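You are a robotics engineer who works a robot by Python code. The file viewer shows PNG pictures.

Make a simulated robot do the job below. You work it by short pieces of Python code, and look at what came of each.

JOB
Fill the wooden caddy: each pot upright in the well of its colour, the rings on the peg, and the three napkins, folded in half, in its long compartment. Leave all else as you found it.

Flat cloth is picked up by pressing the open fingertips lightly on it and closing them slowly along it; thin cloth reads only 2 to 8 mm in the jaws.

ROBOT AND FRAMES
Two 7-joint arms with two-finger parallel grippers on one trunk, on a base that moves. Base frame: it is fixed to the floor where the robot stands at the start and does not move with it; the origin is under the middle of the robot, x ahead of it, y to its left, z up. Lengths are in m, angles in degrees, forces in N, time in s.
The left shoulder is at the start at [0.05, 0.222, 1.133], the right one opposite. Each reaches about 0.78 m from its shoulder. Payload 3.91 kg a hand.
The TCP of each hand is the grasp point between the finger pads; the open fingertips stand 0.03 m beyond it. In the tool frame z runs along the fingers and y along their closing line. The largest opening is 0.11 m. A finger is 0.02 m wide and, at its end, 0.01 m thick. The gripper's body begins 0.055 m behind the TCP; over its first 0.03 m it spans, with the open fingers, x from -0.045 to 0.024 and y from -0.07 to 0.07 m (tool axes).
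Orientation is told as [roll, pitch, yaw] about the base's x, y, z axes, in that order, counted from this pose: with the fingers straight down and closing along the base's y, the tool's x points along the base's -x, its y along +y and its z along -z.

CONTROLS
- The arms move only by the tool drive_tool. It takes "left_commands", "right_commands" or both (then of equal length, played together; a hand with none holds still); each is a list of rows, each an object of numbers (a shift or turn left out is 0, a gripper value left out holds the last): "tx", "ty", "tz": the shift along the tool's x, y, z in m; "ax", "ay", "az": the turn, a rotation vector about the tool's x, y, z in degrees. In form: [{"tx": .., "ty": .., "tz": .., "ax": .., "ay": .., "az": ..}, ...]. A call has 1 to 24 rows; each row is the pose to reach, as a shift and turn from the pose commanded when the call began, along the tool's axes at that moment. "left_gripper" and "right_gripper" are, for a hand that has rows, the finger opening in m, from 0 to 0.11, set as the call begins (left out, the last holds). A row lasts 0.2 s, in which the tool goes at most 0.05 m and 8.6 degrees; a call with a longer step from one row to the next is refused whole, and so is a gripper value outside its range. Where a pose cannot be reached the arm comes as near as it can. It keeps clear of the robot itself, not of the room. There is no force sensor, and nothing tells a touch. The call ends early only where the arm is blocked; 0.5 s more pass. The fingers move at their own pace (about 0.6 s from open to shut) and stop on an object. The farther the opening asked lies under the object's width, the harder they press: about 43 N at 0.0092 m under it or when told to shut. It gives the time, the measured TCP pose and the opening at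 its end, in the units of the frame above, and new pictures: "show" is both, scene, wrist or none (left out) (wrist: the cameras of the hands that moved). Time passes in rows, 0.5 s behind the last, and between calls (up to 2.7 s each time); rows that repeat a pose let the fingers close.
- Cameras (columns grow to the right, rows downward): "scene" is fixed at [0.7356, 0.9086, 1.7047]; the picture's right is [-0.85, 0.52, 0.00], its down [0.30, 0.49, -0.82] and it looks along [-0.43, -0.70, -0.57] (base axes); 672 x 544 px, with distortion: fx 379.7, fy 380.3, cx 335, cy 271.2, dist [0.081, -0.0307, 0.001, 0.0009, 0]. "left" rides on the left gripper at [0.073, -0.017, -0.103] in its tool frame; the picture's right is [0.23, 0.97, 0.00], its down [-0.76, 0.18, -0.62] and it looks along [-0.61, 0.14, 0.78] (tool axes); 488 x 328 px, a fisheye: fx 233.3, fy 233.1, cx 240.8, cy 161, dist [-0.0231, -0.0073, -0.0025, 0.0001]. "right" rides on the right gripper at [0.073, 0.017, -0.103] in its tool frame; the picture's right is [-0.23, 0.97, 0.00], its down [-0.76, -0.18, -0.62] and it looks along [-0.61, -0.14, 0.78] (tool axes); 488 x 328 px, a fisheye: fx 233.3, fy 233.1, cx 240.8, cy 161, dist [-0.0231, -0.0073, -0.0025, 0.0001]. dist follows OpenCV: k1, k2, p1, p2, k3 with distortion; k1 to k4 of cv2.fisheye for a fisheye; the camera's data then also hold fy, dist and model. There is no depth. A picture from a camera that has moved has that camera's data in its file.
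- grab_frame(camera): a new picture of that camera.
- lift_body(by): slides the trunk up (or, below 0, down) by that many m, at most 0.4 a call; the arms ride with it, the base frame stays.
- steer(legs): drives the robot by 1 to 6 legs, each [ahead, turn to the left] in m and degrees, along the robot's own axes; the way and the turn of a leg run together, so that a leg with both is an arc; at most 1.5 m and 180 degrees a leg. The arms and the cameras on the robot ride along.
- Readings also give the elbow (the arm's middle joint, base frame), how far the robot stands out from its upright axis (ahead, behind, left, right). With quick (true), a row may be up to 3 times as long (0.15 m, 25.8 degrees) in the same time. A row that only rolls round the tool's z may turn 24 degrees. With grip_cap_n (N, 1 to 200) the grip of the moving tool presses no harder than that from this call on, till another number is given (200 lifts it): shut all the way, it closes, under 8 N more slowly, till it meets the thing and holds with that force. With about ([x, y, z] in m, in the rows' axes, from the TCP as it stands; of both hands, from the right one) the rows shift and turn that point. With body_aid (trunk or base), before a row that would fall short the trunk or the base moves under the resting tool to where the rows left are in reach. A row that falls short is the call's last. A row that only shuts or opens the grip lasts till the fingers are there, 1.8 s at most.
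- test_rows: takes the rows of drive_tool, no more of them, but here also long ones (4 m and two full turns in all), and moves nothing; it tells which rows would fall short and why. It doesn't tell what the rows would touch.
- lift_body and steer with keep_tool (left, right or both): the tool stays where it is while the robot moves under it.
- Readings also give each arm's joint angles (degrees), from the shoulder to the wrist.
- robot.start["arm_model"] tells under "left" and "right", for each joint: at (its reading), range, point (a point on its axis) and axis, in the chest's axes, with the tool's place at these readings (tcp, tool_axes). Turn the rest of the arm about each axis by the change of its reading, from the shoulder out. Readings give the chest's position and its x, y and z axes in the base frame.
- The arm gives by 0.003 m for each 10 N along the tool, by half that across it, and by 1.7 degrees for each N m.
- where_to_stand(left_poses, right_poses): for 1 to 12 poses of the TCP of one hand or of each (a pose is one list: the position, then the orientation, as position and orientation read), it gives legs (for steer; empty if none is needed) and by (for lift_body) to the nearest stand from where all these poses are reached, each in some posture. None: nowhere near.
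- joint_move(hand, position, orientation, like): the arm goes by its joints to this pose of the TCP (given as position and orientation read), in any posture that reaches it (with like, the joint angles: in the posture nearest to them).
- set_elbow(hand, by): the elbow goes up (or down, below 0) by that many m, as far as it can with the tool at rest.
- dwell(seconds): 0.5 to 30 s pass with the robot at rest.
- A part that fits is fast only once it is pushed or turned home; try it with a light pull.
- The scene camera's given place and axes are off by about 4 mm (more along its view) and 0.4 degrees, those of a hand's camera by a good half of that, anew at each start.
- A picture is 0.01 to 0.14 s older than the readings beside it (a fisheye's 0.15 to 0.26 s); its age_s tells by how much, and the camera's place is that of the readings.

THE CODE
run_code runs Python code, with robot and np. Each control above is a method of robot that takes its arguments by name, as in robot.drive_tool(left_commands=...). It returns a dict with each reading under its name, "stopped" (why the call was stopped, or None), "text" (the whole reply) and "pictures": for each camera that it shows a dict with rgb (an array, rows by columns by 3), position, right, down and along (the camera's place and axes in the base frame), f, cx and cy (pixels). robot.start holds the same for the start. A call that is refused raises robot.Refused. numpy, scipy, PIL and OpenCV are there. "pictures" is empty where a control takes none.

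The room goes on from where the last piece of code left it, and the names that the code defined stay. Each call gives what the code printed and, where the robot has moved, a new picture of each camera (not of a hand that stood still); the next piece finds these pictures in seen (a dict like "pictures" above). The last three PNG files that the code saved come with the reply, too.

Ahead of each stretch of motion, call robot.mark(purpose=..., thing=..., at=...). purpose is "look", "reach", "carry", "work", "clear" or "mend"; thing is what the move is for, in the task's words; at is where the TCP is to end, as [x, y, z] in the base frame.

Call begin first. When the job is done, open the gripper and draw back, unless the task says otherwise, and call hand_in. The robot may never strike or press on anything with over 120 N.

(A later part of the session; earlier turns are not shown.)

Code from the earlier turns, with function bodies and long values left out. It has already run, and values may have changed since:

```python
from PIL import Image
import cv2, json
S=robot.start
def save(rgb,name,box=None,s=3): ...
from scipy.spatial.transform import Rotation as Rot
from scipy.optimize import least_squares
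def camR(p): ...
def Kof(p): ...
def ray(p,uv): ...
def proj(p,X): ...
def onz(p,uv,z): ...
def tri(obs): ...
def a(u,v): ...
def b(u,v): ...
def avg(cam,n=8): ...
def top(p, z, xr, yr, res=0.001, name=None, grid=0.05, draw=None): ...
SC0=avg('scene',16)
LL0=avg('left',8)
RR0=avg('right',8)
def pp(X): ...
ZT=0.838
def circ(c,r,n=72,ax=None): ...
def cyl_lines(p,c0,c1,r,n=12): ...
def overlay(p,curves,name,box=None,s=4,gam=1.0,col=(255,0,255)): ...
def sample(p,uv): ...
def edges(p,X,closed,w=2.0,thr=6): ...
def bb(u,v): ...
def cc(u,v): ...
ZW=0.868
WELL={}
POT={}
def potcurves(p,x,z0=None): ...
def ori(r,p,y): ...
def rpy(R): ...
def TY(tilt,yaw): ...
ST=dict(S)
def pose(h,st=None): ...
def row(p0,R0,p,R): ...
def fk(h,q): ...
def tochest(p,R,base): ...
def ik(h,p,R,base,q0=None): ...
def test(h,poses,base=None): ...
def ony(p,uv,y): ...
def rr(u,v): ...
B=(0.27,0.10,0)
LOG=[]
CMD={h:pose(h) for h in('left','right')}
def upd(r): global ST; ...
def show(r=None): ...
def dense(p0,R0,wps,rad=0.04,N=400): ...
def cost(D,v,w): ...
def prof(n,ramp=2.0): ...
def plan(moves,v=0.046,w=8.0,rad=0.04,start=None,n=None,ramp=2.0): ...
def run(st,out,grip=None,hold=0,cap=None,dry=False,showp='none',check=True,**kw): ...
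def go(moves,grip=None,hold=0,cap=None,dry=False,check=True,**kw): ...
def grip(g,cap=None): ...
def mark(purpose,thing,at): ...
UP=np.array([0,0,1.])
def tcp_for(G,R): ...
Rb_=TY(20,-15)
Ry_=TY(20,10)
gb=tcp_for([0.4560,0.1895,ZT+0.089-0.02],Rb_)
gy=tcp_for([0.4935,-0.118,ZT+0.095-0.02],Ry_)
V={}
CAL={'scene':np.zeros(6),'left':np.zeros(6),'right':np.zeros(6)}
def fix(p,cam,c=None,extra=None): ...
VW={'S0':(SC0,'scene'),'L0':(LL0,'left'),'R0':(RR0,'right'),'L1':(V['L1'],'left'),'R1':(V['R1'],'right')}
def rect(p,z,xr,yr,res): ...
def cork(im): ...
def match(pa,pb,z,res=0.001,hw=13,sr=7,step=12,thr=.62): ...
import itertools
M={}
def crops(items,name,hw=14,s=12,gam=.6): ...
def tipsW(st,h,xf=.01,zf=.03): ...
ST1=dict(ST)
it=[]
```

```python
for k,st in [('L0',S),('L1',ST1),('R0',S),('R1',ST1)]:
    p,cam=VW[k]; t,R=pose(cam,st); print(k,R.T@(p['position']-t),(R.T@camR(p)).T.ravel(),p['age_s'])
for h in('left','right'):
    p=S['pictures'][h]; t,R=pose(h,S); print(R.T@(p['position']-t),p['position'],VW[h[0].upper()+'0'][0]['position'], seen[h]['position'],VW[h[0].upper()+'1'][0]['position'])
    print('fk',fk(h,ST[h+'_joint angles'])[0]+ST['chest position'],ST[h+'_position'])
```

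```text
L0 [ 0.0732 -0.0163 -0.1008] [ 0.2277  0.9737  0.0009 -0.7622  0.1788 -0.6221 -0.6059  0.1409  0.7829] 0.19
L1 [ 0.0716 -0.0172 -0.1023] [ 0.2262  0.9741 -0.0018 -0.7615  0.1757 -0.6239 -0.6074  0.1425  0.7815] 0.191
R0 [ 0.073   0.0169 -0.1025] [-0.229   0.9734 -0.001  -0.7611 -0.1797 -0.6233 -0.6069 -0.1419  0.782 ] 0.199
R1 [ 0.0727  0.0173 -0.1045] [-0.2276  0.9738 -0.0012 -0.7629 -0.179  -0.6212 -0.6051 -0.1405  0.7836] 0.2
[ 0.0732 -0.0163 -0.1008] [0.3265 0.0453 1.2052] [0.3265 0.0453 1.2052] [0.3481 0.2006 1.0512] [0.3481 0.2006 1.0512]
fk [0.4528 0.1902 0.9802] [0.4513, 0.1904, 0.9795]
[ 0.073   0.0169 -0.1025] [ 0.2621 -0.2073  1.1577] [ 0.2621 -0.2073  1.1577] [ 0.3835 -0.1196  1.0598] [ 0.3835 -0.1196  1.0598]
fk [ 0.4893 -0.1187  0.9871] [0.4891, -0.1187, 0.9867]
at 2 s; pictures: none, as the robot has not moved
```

```python
def orth(R):
    U,_,Vt=np.linalg.svd(R); return U@Vt
MR={'left':orth(np.array([[0.2278,0.9737,0],[-0.762,0.1783,-0.6226],[-0.6063,0.1418,0.7825]]).T),'right':orth(np.array([[-0.2278,0.9737,0],[-0.762,-0.1783,-0.6226],[-0.6063,-0.1418,0.7825]]).T)}
MP={'left':np.array([0.0728,-0.017,-0.1027]),'right':np.array([0.0728,0.017,-0.1027])}
def setcam(p,pos,R):
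    q=dict(p); q['position']=np.array(pos,float); q['right'],q['down'],q['along']=R.T; return q
def fuse(p,h,st):
    t,R=pose(h,st); Rc=orth(camR(p)+R@MR[h]); Rt=Rc@MR[h].T
    pos=(p['position']+t+Rt@MP[h])/2
    q=setcam(p,pos,Rc); q['tcp']=pos-Rt@MP[h]; q['Rt']=Rt; q['open']=st[h+'_opening']; q['cam']=h; return q
for k,st in [('L0',S),('L1',ST1),('R0',S),('R1',ST1)]:
    p,cam=VW[k]; VW[k]=(fuse(p,cam,st),cam)
def toolcam(p,h,c=None): return fix(setcam(p,MP[h],MR[h]),h,c)
def cr(uv0,x,y): return np.array([round(uv0[0])-14+(x+.5)/12-.5,round(uv0[1])-14+(y+.5)/12-.5])
FING=[('left',.1104,-1,cr(it[0][1],184,186)),('left',.0698,-1,cr(it[2][1],842-696,213)),('left',.0698,1,cr(it[3][1],1216-1044,228)),
      ('right',.078,-1,cr(it[6][1],832-696,515-348)),('right',.078,1,cr(it[7][1],1276-1044,487-348)),('right',.1099,1,cr(it[5][1],580-348,472-348)),('right',.1099,-1,cr(it[4][1],120,512-348))]
PTS=[ # (view, pixel) lists of the same point
 [('S0',a(835,327)),('L0',b(451,185)),('L1',b(155,182))],
 [('L0',b(883,274)),('R0',b(1343,285)),('L1',b(676,78)),('R1',b(1340,66))],
 [('S0',a(615,659)),('L0',b(761,579)),('R1',b(1166,406))],
 [('S0',a(531,437)),('L0',b(439,518)),('R1',b(773,431)),('L1',b(349,473))],
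 [('S0',a(700,159)),('L0',b(90,195)),('R1',b(55,195))],
 [('S0',a(795,287)),('L0',b(348,186)),('R0',b(913,348)),('L1',b(97,218))],
 [('S0',a(436,240)),('L0',b(143,463)),('R1',b(287,493))],
 [('S0',a(995,560)),('L0',b(972,295)),('L1',b(849,72))],
 [('S0',a(1192,824)),('L0',b(1245,384)),('L1',b(1402,188))],
 [('S0',a(653,735)),('L0',b(849,590)),('R0',b(1330,530)),('L1',b(828,494)),('R1',b(1253,391))],
 [('S0',a(809,1074)),('L1',b(1207,500))],
 [('S0',cc(1308,222)),('L0',b(316,338)),('R1',b(693,272))],
 [('S0',proj(SC0,[*WELL['blue'][:2],ZW])[0]),('R1',b(782,562))],
 [('S0',proj(SC0,[*WELL['orange'][:2],ZW])[0]),('R1',b(881,551))],
 [('S0',bb(810,220)),('R1',b(717,530))],
 [('S0',bb(1048,803)),('L1',b(690,562))],
]
EX={}
def BA(verbose=True):
    global ZT,FP
    keys=[k for k in VW if VW[k][1]!='scene']
    def unpack(x):
        C={c:x[6*i:6*i+6] for i,c in enumerate(['scene','left','right'])}
        E={k:x[22+6*i:28+6*i] for i,k in enumerate(keys)}
        cams={k:fix(p,c,C[c],E.get(k)) for k,(p,c) in VW.items()}
        return C,E,cams
    # rays in camera axes are fixed: cache
    def cray(p,uv): return ray(p,uv)@camR(p)
    MC={kk:(cray(VW[kk[0]][0],m[:,:2]),cray(VW[kk[1]][0],m[:,2:4])) for kk,m in M.items() if len(m)>=4}
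    PC=[[(k,cray(VW[k][0],uv)[0]) for k,uv in o] for o in PTS]
    def f(x):
        C,E,cams=unpack(x); z=x[18]; res=[]
        Rs={k:np.stack([c['right'],c['down'],c['along']],1) for k,c in cams.items()}
        def hit(k,d):
            d=d@Rs[k].T; return cams[k]['position']+d*((z-cams[k]['position'][2])/d[:,2])[:,None]
        for (ka,kb),(da,db) in MC.items():
            e=(hit(ka,da)-hit(kb,db))[:,:2].ravel()/0.0008
            res.append(np.sign(e)*np.sqrt(np.log1p(e*e))*min(1,np.sqrt(60/len(da))))
        for o in PC:
            A=np.zeros((3,3));b_=np.zeros(3);ds=[]
            for k,d in o:
                d=Rs[k]@d; w=1/(0.25 if k[0]!='S' else 0.7)**2; Mx=(np.eye(3)-np.outer(d,d)); A+=w*Mx; b_+=w*Mx@cams[k]['position']; ds.append(Mx)
            X=np.linalg.solve(A,b_)
            for (k,d),Mx in zip(o,ds):
                v=X-cams[k]['position']; e=Mx@v/np.linalg.norm(v)*cams[k]['f']/0.6; res.append(np.sign(e)*np.sqrt(2*(np.sqrt(1+e*e)-1)))
        for h,o,sg,uv in FING:
            res.append((proj(toolcam(LL0,h,C[h]),[x[19],sg*(o/2+x[21]),x[20]])[0]-uv)/0.7)
        res.append([(x[19]-.01)/.002,(x[20]-.03)/.001,x[21]/.002])
        res.append(C['scene']/np.r_[.003,.003,.005,[.005]*3])
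        for h in('left','right'): res.append(C[h]/np.r_[.0016,.0016,.0025,[.003]*3])
        for k in keys: res.append(E[k]/np.r_[[.0006]*3,[.0013]*3])
        return np.concatenate(res)
    x0=np.r_[CAL['scene'],CAL['left'],CAL['right'],ZT,.01,.03,0,np.concatenate([EX.get(k,np.zeros(6)) for k in keys])]
    r=least_squares(f,x0,x_scale=.001,max_nfev=40); C,E,cams=unpack(r.x)
    sd=np.sqrt(np.diag(np.linalg.inv(r.jac.T@r.jac)))
    CAL.update(C); EX.update(E); ZT=r.x[18]; FP=r.x[19:22]
    if verbose:
        for i,c in enumerate(C): print(c,(C[c][:3]*1000).round(1),np.degrees(C[c][3:]).round(2),'sd',(sd[6*i:6*i+3]*1000).round(1))
        print('ZT',ZT,sd[18],'finger',FP,'cost',r.cost,len(r.fun))
        for k in E: print(k,(E[k][:3]*1000).round(1),np.degrees(E[k][3:]).round(2))
def C_(k): return fix(*VW[k],extra=EX.get(k))
M0=M; M={}
BA()
for rep in range(2):
    for ka,kb in itertools.combinations(VW,2):
        m=match(C_(ka),C_(kb),ZT,sr=4); M[ka,kb]=m
        if len(m): print(ka,kb,len(m),(np.median(m[:,6:],0)*1000).round(2),(np.std(m[:,6:],0)*1000).round(2))
    BA()
for o in PTS: print(*tri([(C_(k),uv) for k,uv in o]))
```

```text
Traceback (most recent call last):
  File "code11", line 81, in <module>
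    BA()
    ~~^^
  File "code11", line 73, in BA
    sd=np.sqrt(np.diag(np.linalg.inv(r.jac.T@r.jac)))
                       ~~~~~~~~~~~~~^^^^^^^^^^^^^^^
numpy.linalg.LinAlgError: Singular matrix
at 2 s; pictures: none, as the robot has not moved
```

```python
M=M0
BA()
for rep in range(2):
    for ka,kb in itertools.combinations(VW,2):
        m=match(C_(ka),C_(kb),ZT,sr=4); M[ka,kb]=m
        if len(m) and rep: print(ka,kb,len(m),(np.median(m[:,6:],0)*1000).round(2),(np.std(m[:,6:],0)*1000).round(2))
    BA(rep==1)
for o in PTS: print(*tri([(C_(k),uv) for k,uv in o]))
```

```text
scene [ 1.1 -4.7 -6.5] [-0.2  -0.03  0.44] sd [1.6 1.3 2.5]
left [-0.1 -0.1 -0.6] [-0.21 -0.13  0.09] sd [0.4 0.9 1.1]
right [0.  1.7 6.1] [-0.31  0.15  0.14] sd [0.4 0.9 1.1]
ZT 0.8414897004056199 0.0011913438254367522 finger [0.0079 0.0298 0.0014] cost 542.8622412075174 1949
L0 [-0.3  0.2  0. ] [ 0.07  0.03 -0.  ]
R0 [ 0.2 -0.5  1.6] [-0.1   0.09 -0.02]
L1 [ 0.   0.2 -0. ] [-0.13 -0.06  0.02]
R1 [ 0.2  0.5 -1.3] [ 0.05 -0.04  0.02]
S0 L0 223 [-0.02  0.11] [0.58 0.63]
S0 R0 78 [0.07 0.29] [0.78 1.01]
S0 L1 167 [ 0.02 -0.06] [0.59 0.51]
S0 R1 113 [0.21 0.37] [0.91 1.05]
L0 R0 121 [0.06 0.05] [0.41 0.77]
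L0 L1 142 [ 0.03 -0.01] [0.6 0.8]
L0 R1 115 [0.09 0.25] [0.7  0.94]
R0 L1 68 [ 0.03 -0.08] [0.66 1.05]
R0 R1 120 [ 0.12 -0.1 ] [0.91 1.03]
L1 R1 53 [0.21 2.3 ] [1.23 1.43]
scene [ 4.3 -1.3 -5.4] [-0.03 -0.13  0.45] sd [1.6 1.2 2.4]
left [ 0.3 -0.3 -1.4] [ 0.03 -0.17  0.03] sd [0.4 0.9 1.1]
right [0.8 1.4 5.3] [-0.12 -0.2   0.03] sd [0.4 0.9 1.1]
ZT 0.8406474516408312 0.001184620307399698 finger [0.0088 0.0299 0.0015] cost 274.77285742967007 2603
L0 [-0.1 -0.1 -0.2] [ 0.02 -0.01  0.01]
R0 [0.3 0.1 0.8] [-0.05 -0.01  0.02]
L1 [-0.3  0.1  0.1] [-0.02 -0.04 -0.01]
R1 [ 0.2  0.  -0.6] [ 0.03 -0.   -0.05]
[ 0.4385 -0.0826  0.8423] [array([-0.2, -0.2]), array([0.3, 0. ]), array([ 0.1, -0.5])]
[0.4416 0.1635 0.841 ] [array([ 0.3, -0.1]), array([ 0.2, -0.4]), array([-0.5,  0.4]), array([-0.4,  0.3])]
[0.6911 0.1593 0.8433] [array([ 0.7, -0.1]), array([0.5, 0.3]), array([-1. ,  0.4])]
[ 0.6898 -0.0892  0.8408] [array([-0.1, -0.1]), array([-0.2, -0.1]), array([ 0.2, -0.3]), array([0.3, 0. ])]
[ 0.4527 -0.3989  0.8396] [array([-0.1, -0.2]), array([ 0.3, -0.5]), array([0.2, 0.4])]
[ 0.4463 -0.1509  0.8411] [array([0.4, 0.2]), array([-0.3,  0.6]), array([-0.3,  0. ]), array([-0.1,  0.2])]
[ 0.7007 -0.3933  0.8433] [array([-0.1, -0.1]), array([ 0.1, -0.4]), array([0.1, 0.3])]
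[0.4382 0.2192 0.841 ] [array([-0.2, -0.1]), array([-0. , -0.3]), array([ 0.6, -0.1])]
[0.4274 0.466  0.8416] [array([ 0.5, -0.1]), array([-0.2, -0. ]), array([-0.2,  0.5])]
[0.682  0.2306 0.8454] [array([ 2.4, -1.5]), array([ 2. , -0.8]), array([-1.3,  1.3]), array([ 2.6, -0.2]), array([-2.6,  2.1])]
[0.6769 0.4756 0.8435] [array([0.5, 0.2]), array([-0.4,  0.3])]
[ 0.4932 -0.1207  0.9357] [array([-0.1,  0. ]), array([-0.4, -0. ]), array([ 0.8, -0.6])]
[ 0.7927 -0.0858  0.8703] [array([0.1, 0.1]), array([-0.1,  0.2])]
[ 0.7908 -0.0212  0.8704] [array([0.1, 0.1]), array([-0.1,  0.1])]
[ 0.74   -0.1241  0.8704] [array([-0.1, -0.1]), array([ 0.1, -0.2])]
[0.7314 0.1441 0.8706] [array([0.5, 0.8]), array([-1. ,  0.9])]
at 2 s; pictures: none, as the robot has not moved
```

```python
PTS[9]=[o for o in PTS[9] if o[0][0]!='R']
BA(False); print(ZT)
def fitpot(views,x,z0=None,w=2.5,fixr=False,lo=.12,hi=.8,verbose=True):
    z0=ZT if z0 is None else z0; x=np.array(x,float); h=x[3]
    def lines(p,x): return cyl_lines(p,[x[0],x[1],z0+lo*h],[x[0],x[1],z0+hi*h],x[2],14)
    for it_ in range(5):
        E=[]
        for p in views:
            for j,l in enumerate(lines(p,x)):
                e,n,ok,g=edges(p,l,False,w=(w*p.get('w',1) if it_<3 else 1.3)); E.append((p,j,e,n,ok))
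        x1=x.copy()
        def f(y): return np.concatenate([((proj(p,lines(p,y)[j])-e)*n).sum(1)[ok] for p,j,e,n,ok in E]+[(y[:3]-x1[:3])*[30,30,1e5 if fixr else 30]])
        r=least_squares(f,x[:3],loss='cauchy',f_scale=.4,x_scale=.001); x[:3]=r.x
    if verbose: print('   n',len(r.fun),'med res',np.median(np.abs(r.fun)).round(2))
    return x
def seeS(): return C_('S0')
topuv=dict(yellow=cc(1308,222),red=cc(962,402),green=cc(438,272),orange=cc(490,150),blue=cc(277,572),purple=a(662,617),white=a(845,499),black=a(945,458))
use=dict(yellow='S0 L0 R0 L1 R1',black='S0 L0 R0 L1',white='S0 L0 R0 L1 R1',purple='S0 L0 R0 L1 R1',red='S0 L1 R1',green='S0 L1',orange='S0 L0 L1 R1',blue='S0 R1')
for k in POT:
    x=POT[k].copy(); x[:2]=onz(seeS(),proj(SC0,[x[0],x[1],0.838])[0],ZT)[:2]
    x=fitpot([C_(v) for v in use[k].split()],x)
    p=seeS(); d=ray(p,topuv[k])[0]; t=((x[:2]-p['position'][:2])@d[:2])/(d[:2]@d[:2]); x[3]=(p['position']+d*t)[2]-ZT
    POT[k]=x; print(k,x)
ZW=0.8704
for k in WELL:
    WELL[k][:2]=onz(seeS(),proj(SC0,[*WELL[k][:2],0.868])[0],ZW)[:2]; print(k,WELL[k])
allp=lambda p: sum([potcurves(p,x) for x in POT.values()],[])
overlay(C_('L1'),allp(C_('L1')),'a.png',(0,0,330,220),4)
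overlay(C_('R1'),allp(C_('R1')),'b.png',(80,0,488,230),3.5)
```

```text
0.8406516309597714
   n 138 med res 0.11
yellow [ 0.4933 -0.1211  0.0225  0.0948]
   n 87 med res 0.1
red [ 0.6242 -0.1251  0.0194  0.0653]
   n 56 med res 0.1
green [ 0.7664 -0.2794  0.0204  0.0818]
   n 107 med res 0.1
orange [ 0.7368 -0.3791  0.0185  0.0634]
   n 51 med res 0.1
blue [ 0.838  -0.1648  0.0154  0.0615]
   n 137 med res 0.11
purple [0.6625 0.1938 0.0166 0.0612]
   n 130 med res 0.11
white [0.5321 0.1885 0.0178 0.089 ]
   n 115 med res 0.1
black [0.4566 0.1889 0.0175 0.0869]
green [ 0.8726 -0.0842  0.0276]
white [ 0.8684 -0.0193  0.027 ]
black [0.869  0.0457 0.0247]
yellow [0.8671 0.111  0.0235]
blue [ 0.7928 -0.0862  0.0224]
orange [ 0.791  -0.0216  0.0257]
purple [0.7891 0.0437 0.0236]
red [0.7873 0.1086 0.0266]
at 2 s; pictures: a.png, b.png
```

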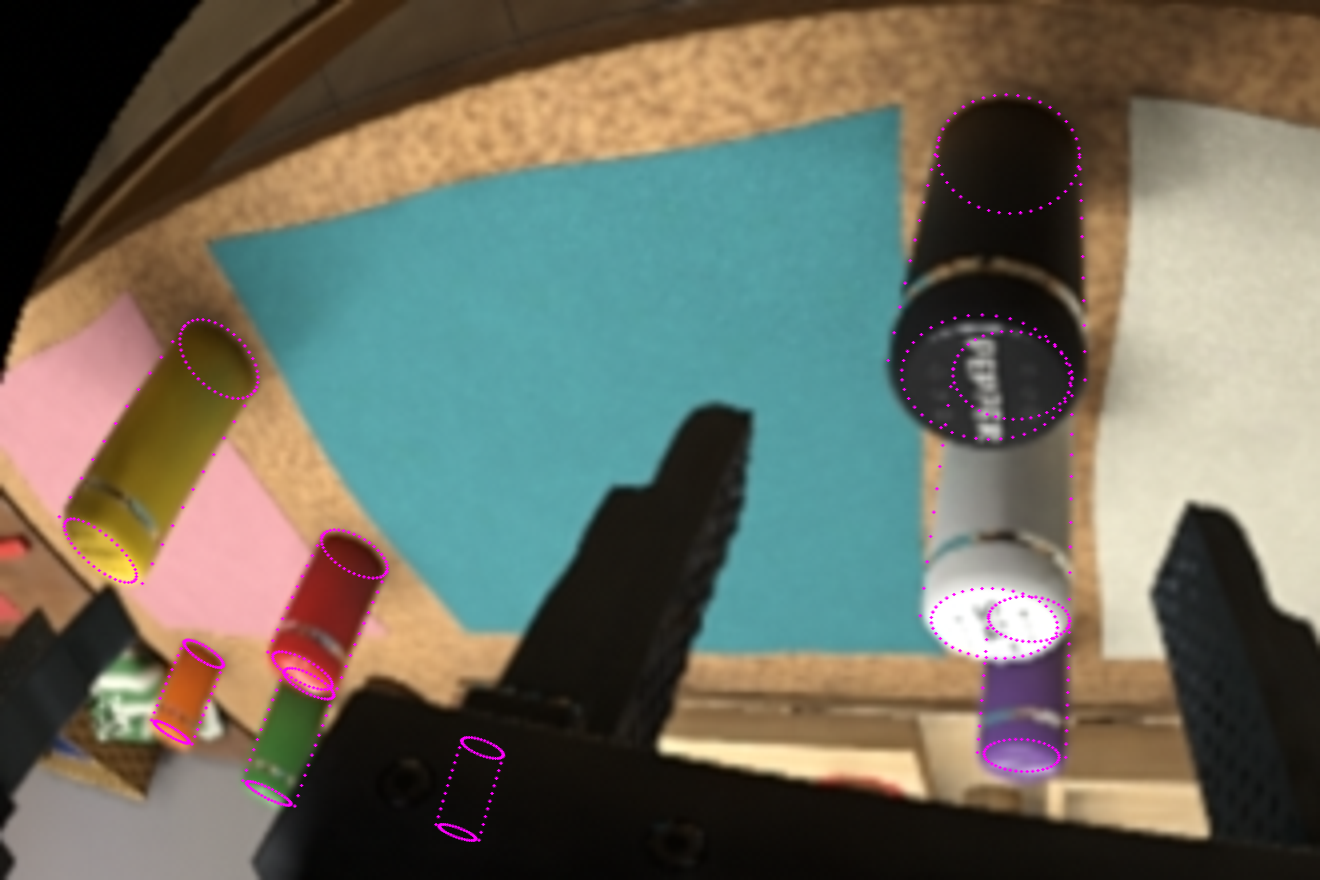

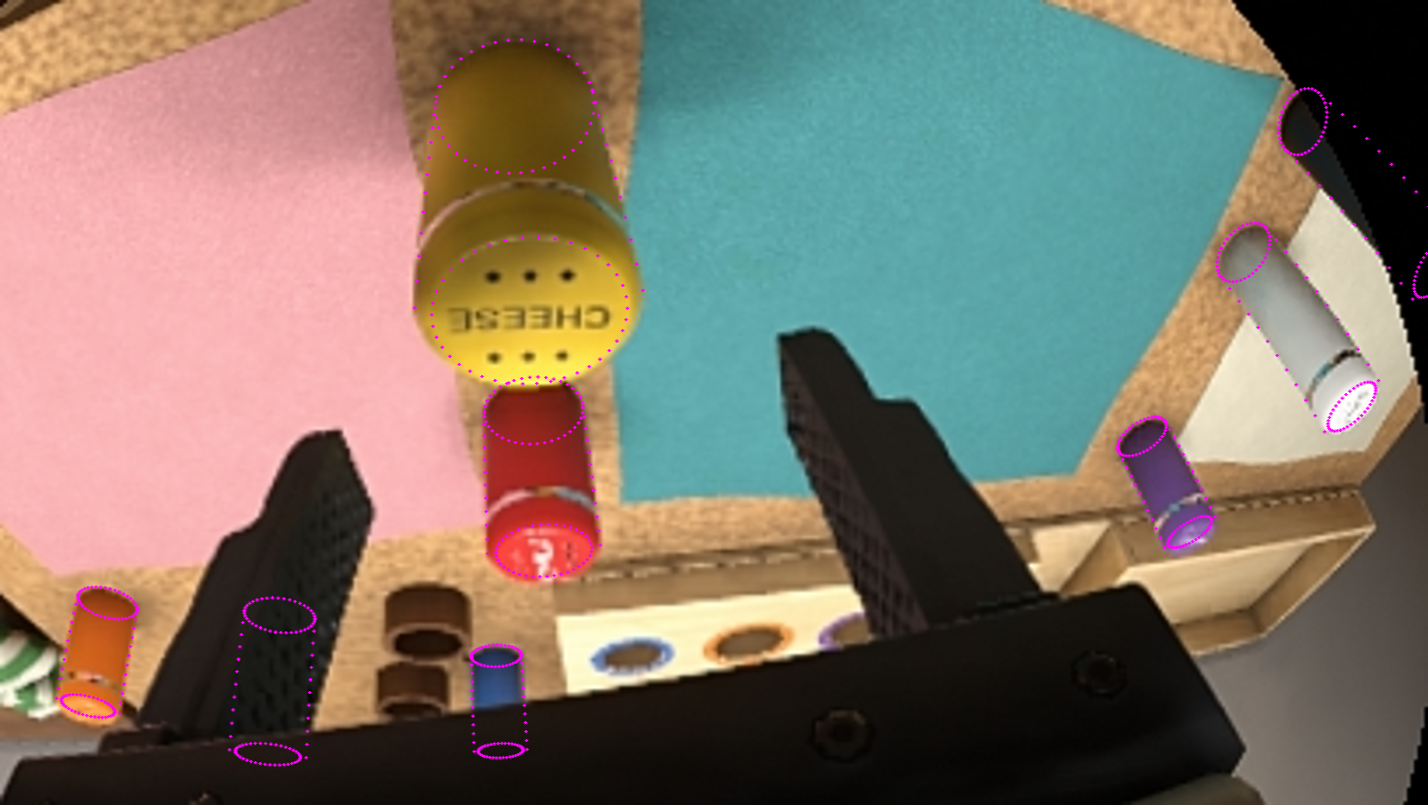

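```python
def blend(a_,b_,g):
    return a_[0]+g*(b_[0]-a_[0]), Rot.from_rotvec(g*Rot.from_matrix(b_[1]@a_[1].T).as_rotvec()).as_matrix()@a_[1]
EST={}
for h,k in(('left','L1'),('right','R1')):
    p=VW[k][0]; EST[h]=blend(CMD[h],(p['tcp'],p['Rt']),.7); print(h,EST[h][0],rpy(EST[h][1]))
def go(moves,grip=None,hold=0,cap=None,dry=False,check=True,gain=.3,**kw):
    st,out=plan(moves,start=EST,**kw); r=run(st,out,grip,hold,cap,dry,check=check)
    if r is None: return
    for h in out:
        far=r['stopped'] or (np.linalg.norm(pose(h)[0]-CMD[h][0])>.006 and gain>0)
        EST[h]=pose(h) if far else blend(CMD[h],pose(h),gain)
    if r['stopped']: raise Exception('stopped: '+r['text'])
    return r
def look(h,key=None,n=4,gain=.25):
    raw=avg(h,n); p=fuse(raw,h,ST)
    if gain>0:
        Rt=camR(raw)@MR[h].T; EST[h]=blend(EST[h],(raw['position']-Rt@MP[h],Rt),gain)
        t,R=EST[h]; p=setcam(p,t+R@MP[h],R@MR[h]); p['tcp']=t; p['Rt']=R
    if key: V[key]=p
    return fix(p,h)
def lookS(n=6): return fix(avg('scene',n),'scene')
def G_of(k,below): x=POT[k]; return np.array([x[0],x[1],ZT+x[3]-below])
gb=tcp_for(G_of('black',.02),Rb_); gy=tcp_for(G_of('yellow',.022),Ry_)
mark('reach','black pot and yellow pot',gb)
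go({'left':[(gb,Rb_)],'right':[(gy,Ry_)]},v=.03)
grip({'left':0,'right':0},cap=25)
pl=look('left','L2');pr=look('right','R2')
overlay(pl,potcurves(pl,POT['black']),'a.png',(120,0,370,230),4)
overlay(pr,potcurves(pr,POT['yellow']),'b.png',(120,0,370,230),4)
show()
```

```text
left [0.4521 0.1902 0.9801] [ -0.0154 -20.0229 -15.1052]
right [ 0.4892 -0.1186  0.9875] [  0.0284 -20.0407   9.9352]
left 4 rows; err mm [-1.6  0.1  1.1] deg [-0.1  0.  -0. ] open 0.0698
right 4 rows; err mm [ 0.5  1.6 -0.1] deg [ 0.  -0.1 -0.2] open 0.0781
{'left': 0.0355, 'right': 0.0454} None
left [0.4517, 0.1898, 0.9182] [-0.1, -20.0, -15.0] open 0.0355 q [106.5, 50.9, -117.5, 116.6, 76.0, -59.8, 54.6] elb [0.2439, 0.442, 1.1789]
right [0.4905, -0.1202, 0.9228] [0.0, -20.1, 9.8] open 0.0454 q [78.6, 37.4, -81.8, 104.8, -115.2, 82.5, -122.7] elb [0.2926, -0.3853, 1.0872]
t 4.9 base [0.0006, -0.0006, -0.1] chest [0.001, -0.0004, 1.133] stopped None
at 5 s; pictures: scene, right, left, a.png, b.png
```

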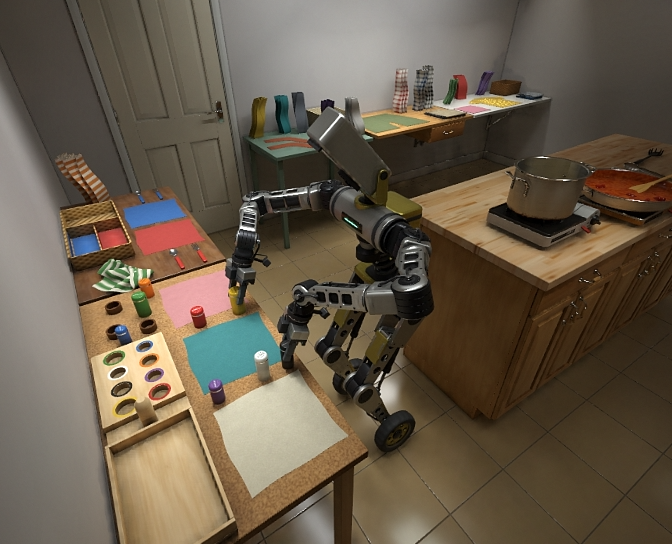

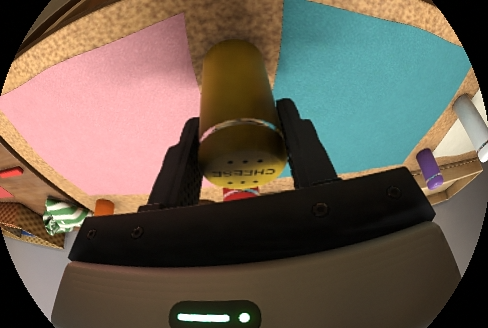

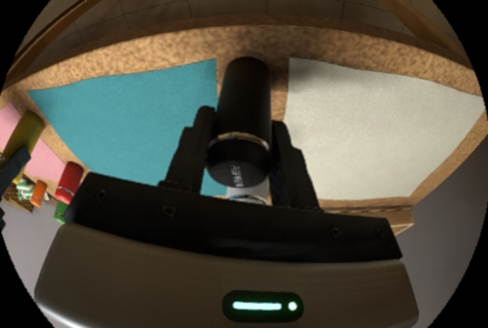

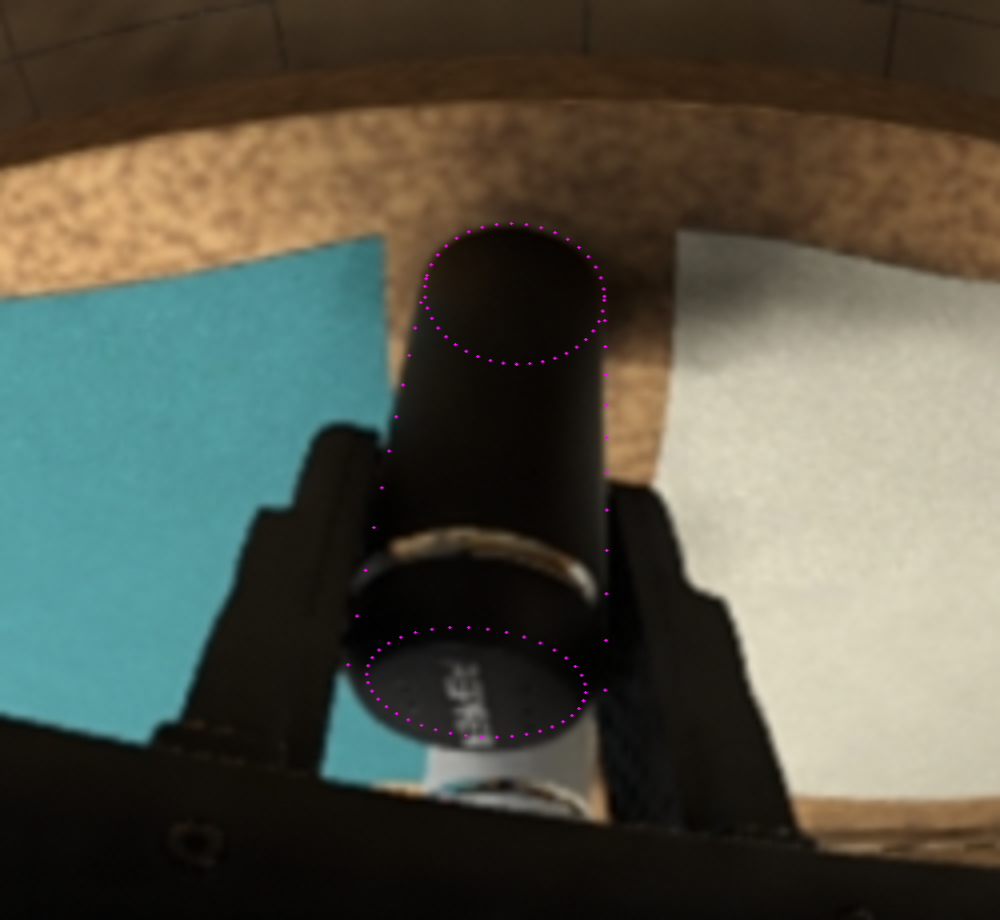

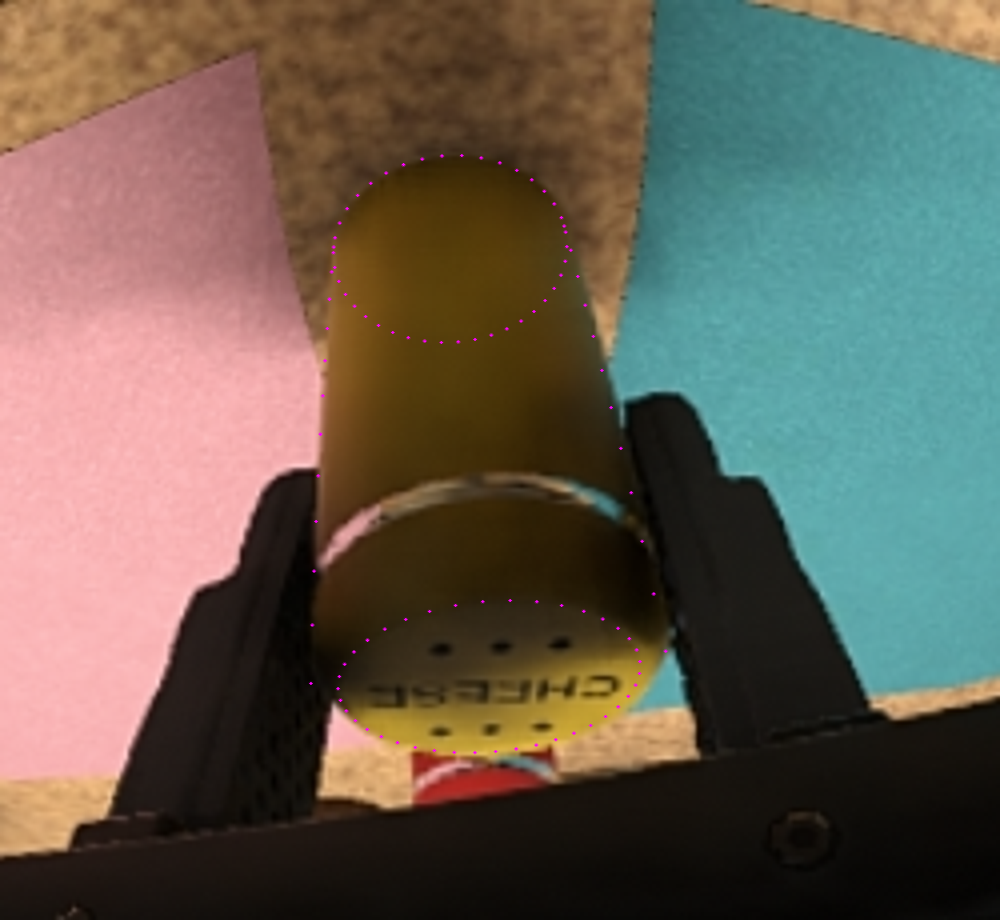

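```python
HELD={}
def sethold(h,k):
    t,R=EST[h]; x=POT[k]; b_=R.T@(np.array([x[0],x[1],ZT])-t); ax=R.T@UP
    HELD[h]=dict(k=k,b=b_,ax=ax); print(h,k,b_,ax)
sethold('left','black'); sethold('right','yellow')
pL=np.array([0.47,0.17,1.035]); pR=np.array([0.47,-0.27,1.04])
mark('carry','black pot and yellow pot',pL)
go({'left':[(gb+0.09*UP,Rb_),(pL,TY(20,-22))],'right':[(gy+0.07*UP,Ry_),(pR,TY(20,12))]})
def steer(legs,**kw):
    b0=np.array(ST['robot x, y, heading']); r=upd(robot.steer(legs=legs,**kw))
    for h in EST: EST[h]=pose(h)
    print(r['stopped']); show(); return r
mark('carry','black pot and yellow pot',pL+[0.28,0.10,0])
r=steer([[0.1516,39.3],[0.1516,-39.3]])
print(r['text'])
```

```text
left black [0.0224 0.0004 0.0735] [-0.3423 -0.0007 -0.9396]
right yellow [ 0.0253 -0.0007  0.0782] [-0.3422 -0.0002 -0.9396]
left 7 rows; err mm [ 0.9 -0.5 -1.2] deg [0.2 0.1 0.2] open 0.0355
right 7 rows; err mm [ 2.1 -1.8 -0.1] deg [0.1 0.1 0. ] open 0.0454
None
left [0.7506, 0.2617, 1.0346] [0.0, -19.8, -22.5] open 0.0355 q [116.7, 47.7, -107.7, 109.6, 95.1, -70.9, 39.3] elb [0.5253, 0.5232, 1.2265]
right [0.7486, -0.1794, 1.0398] [0.0, -20.1, 11.4] open 0.0454 q [87.4, 61.5, -70.3, 108.5, -96.9, 90.4, -146.3] elb [0.479, -0.3799, 1.1311]
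t 11.3 base [0.278, 0.0967, -0.6] chest [0.2786, 0.0976, 1.1335] stopped None
t: 11.3
left_position: [0.7506, 0.2617, 1.0346]
left_orientation: [0.0, -19.8, -22.5]
left_opening: 0.0355
left_joint angles: [116.7, 47.7, -107.7, 109.6, 95.1, -70.9, 39.3]
left_elbow: [0.5253, 0.5232, 1.2265]
right_position: [0.7486, -0.1794, 1.0398]
right_orientation: [0.0, -20.1, 11.4]
right_opening: 0.0454
right_joint angles: [87.4, 61.5, -70.3, 108.5, -96.9, 90.4, -146.3]
right_elbow: [0.479, -0.3799, 1.1311]
trunk travel left (down, up): [-0.375, 0.107]
robot x, y, heading: [0.278, 0.0967, -0.6]
stands out: [0.498, 0.293, 0.497, 0.543]
chest position: [0.2786, 0.0976, 1.1335]
chest axes: [[0.9999, -0.0116, -0.0002], [0.0116, 0.9999, 0.0], [0.0002, 0.0, 1.0]]
at 11 s; pictures: scene, right, left
```

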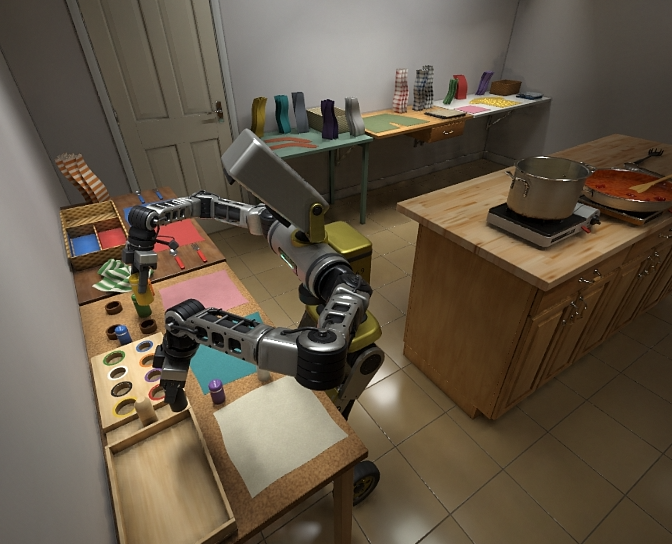

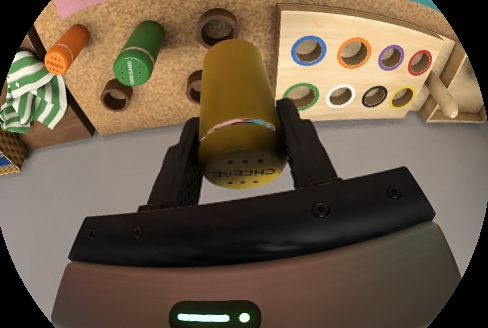

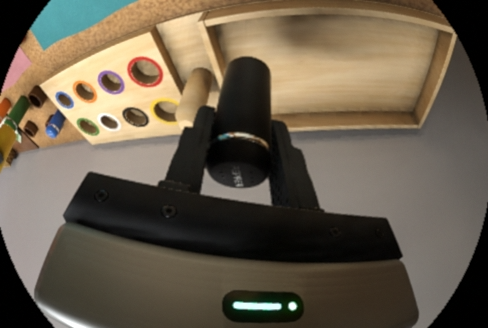

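```python
pl=look('left','L3',6,gain=.5);pr=look('right','R3',6,gain=.5)
RO=dict(green=.0276,white=.025,black=.0247,yellow=.0297,blue=.0226,orange=.0257,purple=.0238,red=.0266)
wc=lambda: [circ([w[0],w[1],ZW],RO[k],40) for k,w in WELL.items()]
overlay(pl,wc(),'a.png',(20,0,260,160),6)
overlay(pr,wc()+allp(pr),'b.png',(30,0,488,160),3.3,gam=.8)
overlay(pl,[],'c.png',(170,0,488,160),4.5)
```

```text
at 11 s; pictures: a.png, b.png, c.png
```

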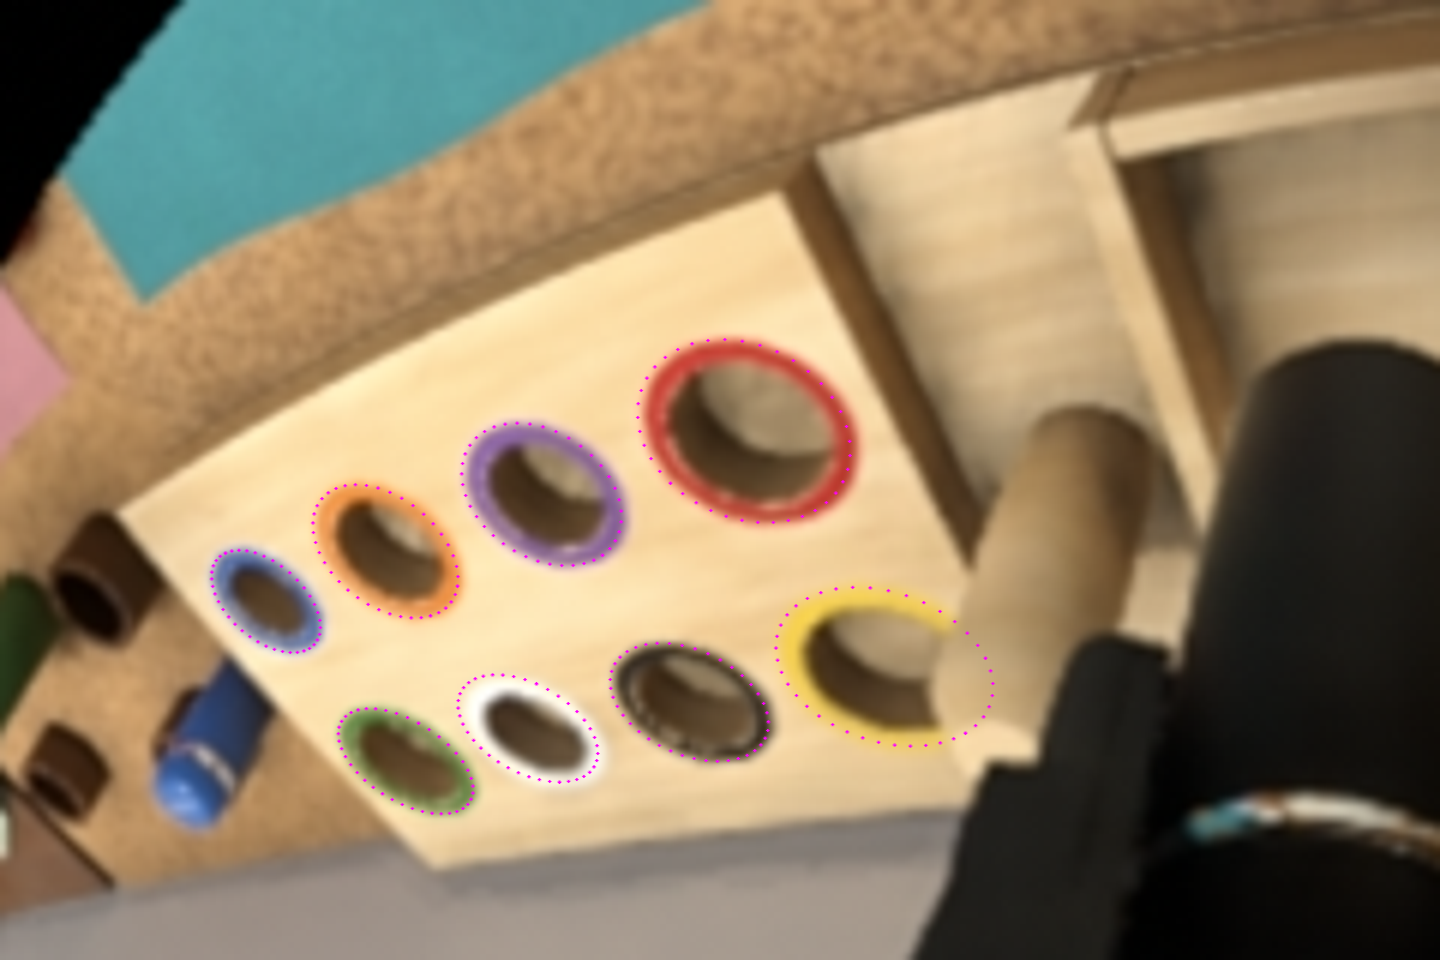

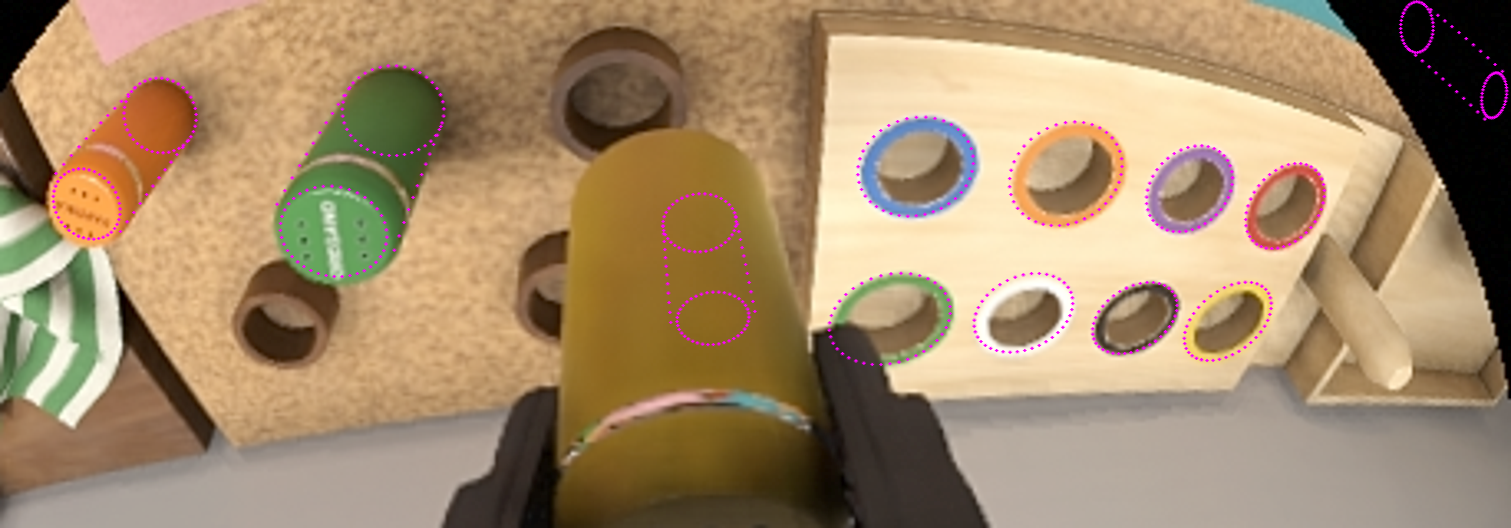

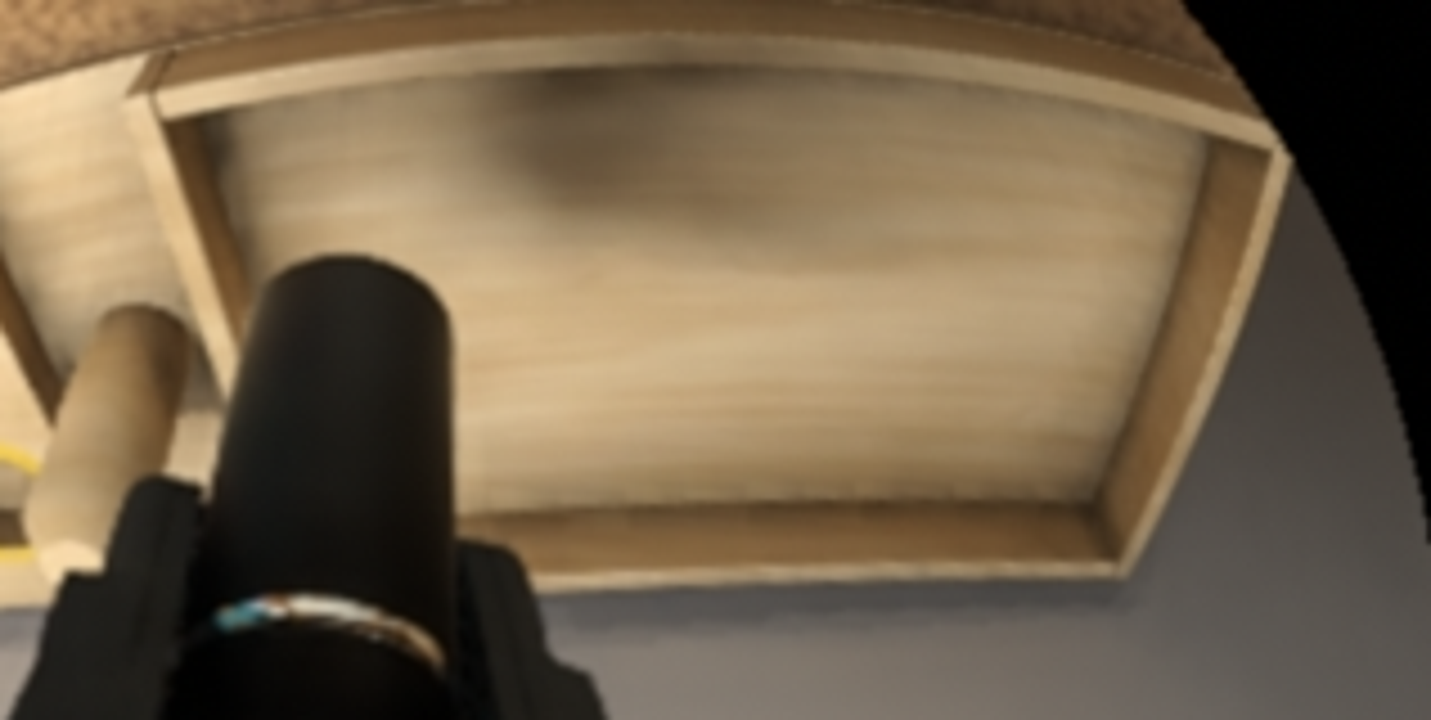

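```python
def edges_pol(p,X,w,want):
    # edge where the colour passes from 'inner' to 'outer' wood; strongest gradient near the model
    return edges(p,X,True,w=w)
def fitwells(views,W,free_cam=True,w=1.2,verbose=True):
    keys=list(W); x=np.r_[np.concatenate([[W[k][0],W[k][1],RO[k]] for k in keys]),ZW,np.zeros(3*len(views))]; x0=x.copy()
    def model(x,i,j):
        return proj(views[j],circ(np.array([x[3*i],x[3*i+1],x[24]])+x[25+3*j:28+3*j],x[3*i+2],48))
    for it_ in range(3):
        E=[]
        for j,p in enumerate(views):
            for i,k in enumerate(keys):
                e,n,ok,g=edges(p,circ(np.array([x[3*i],x[3*i+1],x[24]])+x[25+3*j:28+3*j],x[3*i+2],48),True,w=w); E.append((i,j,e,n,ok))
        f=lambda y: np.concatenate([((model(y,i,j)-e)*n).sum(1)[ok]*.5 for i,j,e,n,ok in E]+[y[25:]/.0007*.2,(y[:25]-x0[:25])*20])
        r=least_squares(f,x,loss='cauchy',f_scale=.15,x_scale=.001); x=r.x
    if verbose: print(x[24],x[25:].reshape(-1,3)*1000)
    return {k:x[3*i:3*i+3] for i,k in enumerate(keys)},x[24]
W2,z2=fitwells([seeS(),pl,pr],WELL)
for k in W2: print(k,W2[k],'ro-rpot',W2[k][2]-POT[k][2])
c45=lambda u,v: np.array([170+(u+.5)/4.5-.5,(v+.5)/4.5-.5])
a6=lambda u,v: np.array([20+(u+.5)/6-.5,(v+.5)/6-.5])
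b33=lambda u,v: np.array([30+(u+.5)/3.3-.5,(v+.5)/3.3-.5])
s0=seeS()
print('comp near-right outer top',*tri([(pl,a6(1068,128)),(s0,bb(1110,968))]))
print('comp near-right inner top',*tri([(pl,a6(1115,160)),(s0,bb(1087,1003))]))
print('comp near-left outer top',*tri([(pl,c45(1292,148)),(s0,a(741,1163)),(C_('L1'),b(1226,586)),(C_('R1'),b(1419,452))]))
print('floor corner by block',*tri([(pl,a6(816,153)),(s0,bb(1064,855))]))
print('peg top',*tri([(pl,a6(1005,755)),(s0,bb(607,897)),(pr,b33(1395,376))]))
for nm,q in dict(fl_out=(1126,577),fl_in=(1114,562),nl_in=(1268,152),far_in=(600,567),far_out=(600,586),near_in=(700,65),near_out=(700,33)).items(): print(nm,onz(pl,c45(*q),0.876))
print('floor fl',onz(pl,c45(1094,503),0.8466),onz(pl,c45(1094,503),0.85))
print('wall base',onz(pr,b33(240,448),ZT),onz(pr,b33(450,418),ZT))
```

```text
0.870873676101094 [[-0.3291 -0.22    0.6882]
 [ 0.122   0.2202 -0.2076]
 [ 0.1508  0.0561 -0.0726]]
green [ 0.8726 -0.0826  0.0276] ro-rpot 0.007274607381176704
white [ 0.8708 -0.0178  0.0252] ro-rpot 0.007470936611299991
black [0.8692 0.047  0.0247] ro-rpot 0.007223465667450687
yellow [0.8675 0.1122 0.0302] ro-rpot 0.007711578728330504
blue [ 0.7929 -0.0846  0.0227] ro-rpot 0.007324508686054528
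orange [ 0.7911 -0.0198  0.0259] ro-rpot 0.0073840697264673585
purple [0.7895 0.0451 0.0238] ro-rpot 0.007217808030595858
red [0.7877 0.1101 0.0267] ro-rpot 0.0073074300669007
comp near-right outer top [0.7312 0.2074 0.8786] [array([ 0.1, -0.2]), array([-0.1, -0. ])]
comp near-right inner top [0.7389 0.2143 0.879 ] [array([ 0.3, -0.6]), array([-0.3, -0.1])]
comp near-left outer top [0.7245 0.5144 0.8827] [array([-0.2, -2.1]), array([-1.1,  0.7]), array([0.1, 0.4]), array([0. , 0.1])]
floor corner by block [0.7321 0.1458 0.8544] [array([-0.2,  0.4]), array([0.2, 0.1])]
peg top [0.8269 0.1764 0.9396] [array([-1.5, -0.9]), array([-0.9,  0.7]), array([0.7, 0.1])]
fl_out [0.9195 0.5264 0.876 ]
fl_in [0.9111 0.5163 0.876 ]
nl_in [0.734  0.5126 0.876 ]
far_in [0.9136 0.3145 0.876 ]
far_out [0.9235 0.3148 0.876 ]
near_in [0.7377 0.338  0.876 ]
near_out [0.7293 0.338  0.876 ]
floor fl [0.9105 0.5194 0.8466] [0.907  0.5163 0.85  ]
wall base [ 0.9501 -0.4383  0.8407] [ 0.9481 -0.3007  0.8407]
at 11 s; pictures: none, as the robot has not moved
```

```python
for k in W2: WELL[k]=W2[k]; RO[k]=W2[k][2]
ZW=0.8707
for z in (0.850,0.853,0.856): print(z,np.linalg.norm(onz(pl,a6(775,452),z)[:2]-WELL['red'][:2]),np.linalg.norm(onz(pl,a6(725,428),z)[:2]-WELL['red'][:2]))
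print('inner top',[np.linalg.norm(onz(pl,a6(*q),ZW)[:2]-WELL['red'][:2]) for q in [(745,358),(668,415),(835,450),(775,497)]],POT['red'][2])
def upright(h,yaw):
    # tool orientation that holds the pot upright, with this heading of the hand
    ax=HELD[h]['ax']; R=TY(np.degrees(np.arctan2(-ax[0],-ax[2])),yaw); v=R@ax; w=np.cross(v,UP)
    return Rot.from_rotvec(w).as_matrix()@R
def tcp_at(h,bottom,R): return np.array(bottom,float)-R@HELD[h]['b']
Rw=upright('left',-25); w_=WELL['black']
pw=tcp_at('left',[w_[0],w_[1],ZW+0.012],Rw)
mark('carry','black pot',pw)
go({'left':[(np.r_[pw[0]-.005,pw[1]+.01,1.04],Rw),(pw,Rw)]},rad=.05)
pl=look('left','L4')
def heldcurves(h,p):
    H=HELD[h]; x=POT[H['k']]; t,R=p['tcp'],p['Rt']; b_=t+R@H['b']; ax=R@H['ax']
    return [circ(b_,x[2],40,ax),circ(b_+ax*x[3],x[2]*.85,40,ax)]+cyl_lines(p,b_,b_+ax*x[3],x[2])
overlay(pl,wc()+heldcurves('left',pl),'a.png',(100,0,400,200),4.5,gam=.8)
show()
```

```text
0.85 0.02165962303261038 0.02186656430236889
0.853 0.019018203053351522 0.01908182884462013
0.856 0.01645304839219652 0.016330854770744148
inner top [np.float64(0.021978653573201168), np.float64(0.0199285157381972), np.float64(0.021682537244528486), np.float64(0.018696132239684457)] 0.019412323227038484
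left 9 rows; err mm [2.1 0.2 1.7] deg [-0.2 -0.1  0.2] open 0.0355
left [0.8674, 0.0487, 0.9611] [-0.2, -20.2, -24.7] open 0.0355 q [99.0, 0.2, -106.3, 56.5, 95.8, -64.2, 33.0] elb [0.6252, 0.299, 1.1763]
right [0.7486, -0.1796, 1.0399] [0.1, -20.1, 11.3] open 0.0454 q [87.4, 61.5, -70.3, 108.5, -97.0, 90.3, -146.3] elb [0.4795, -0.3795, 1.1334]
t 13.5 base [0.2781, 0.0967, -0.6] chest [0.2791, 0.0974, 1.1338] stopped None
at 13 s; pictures: scene, left, a.png
```

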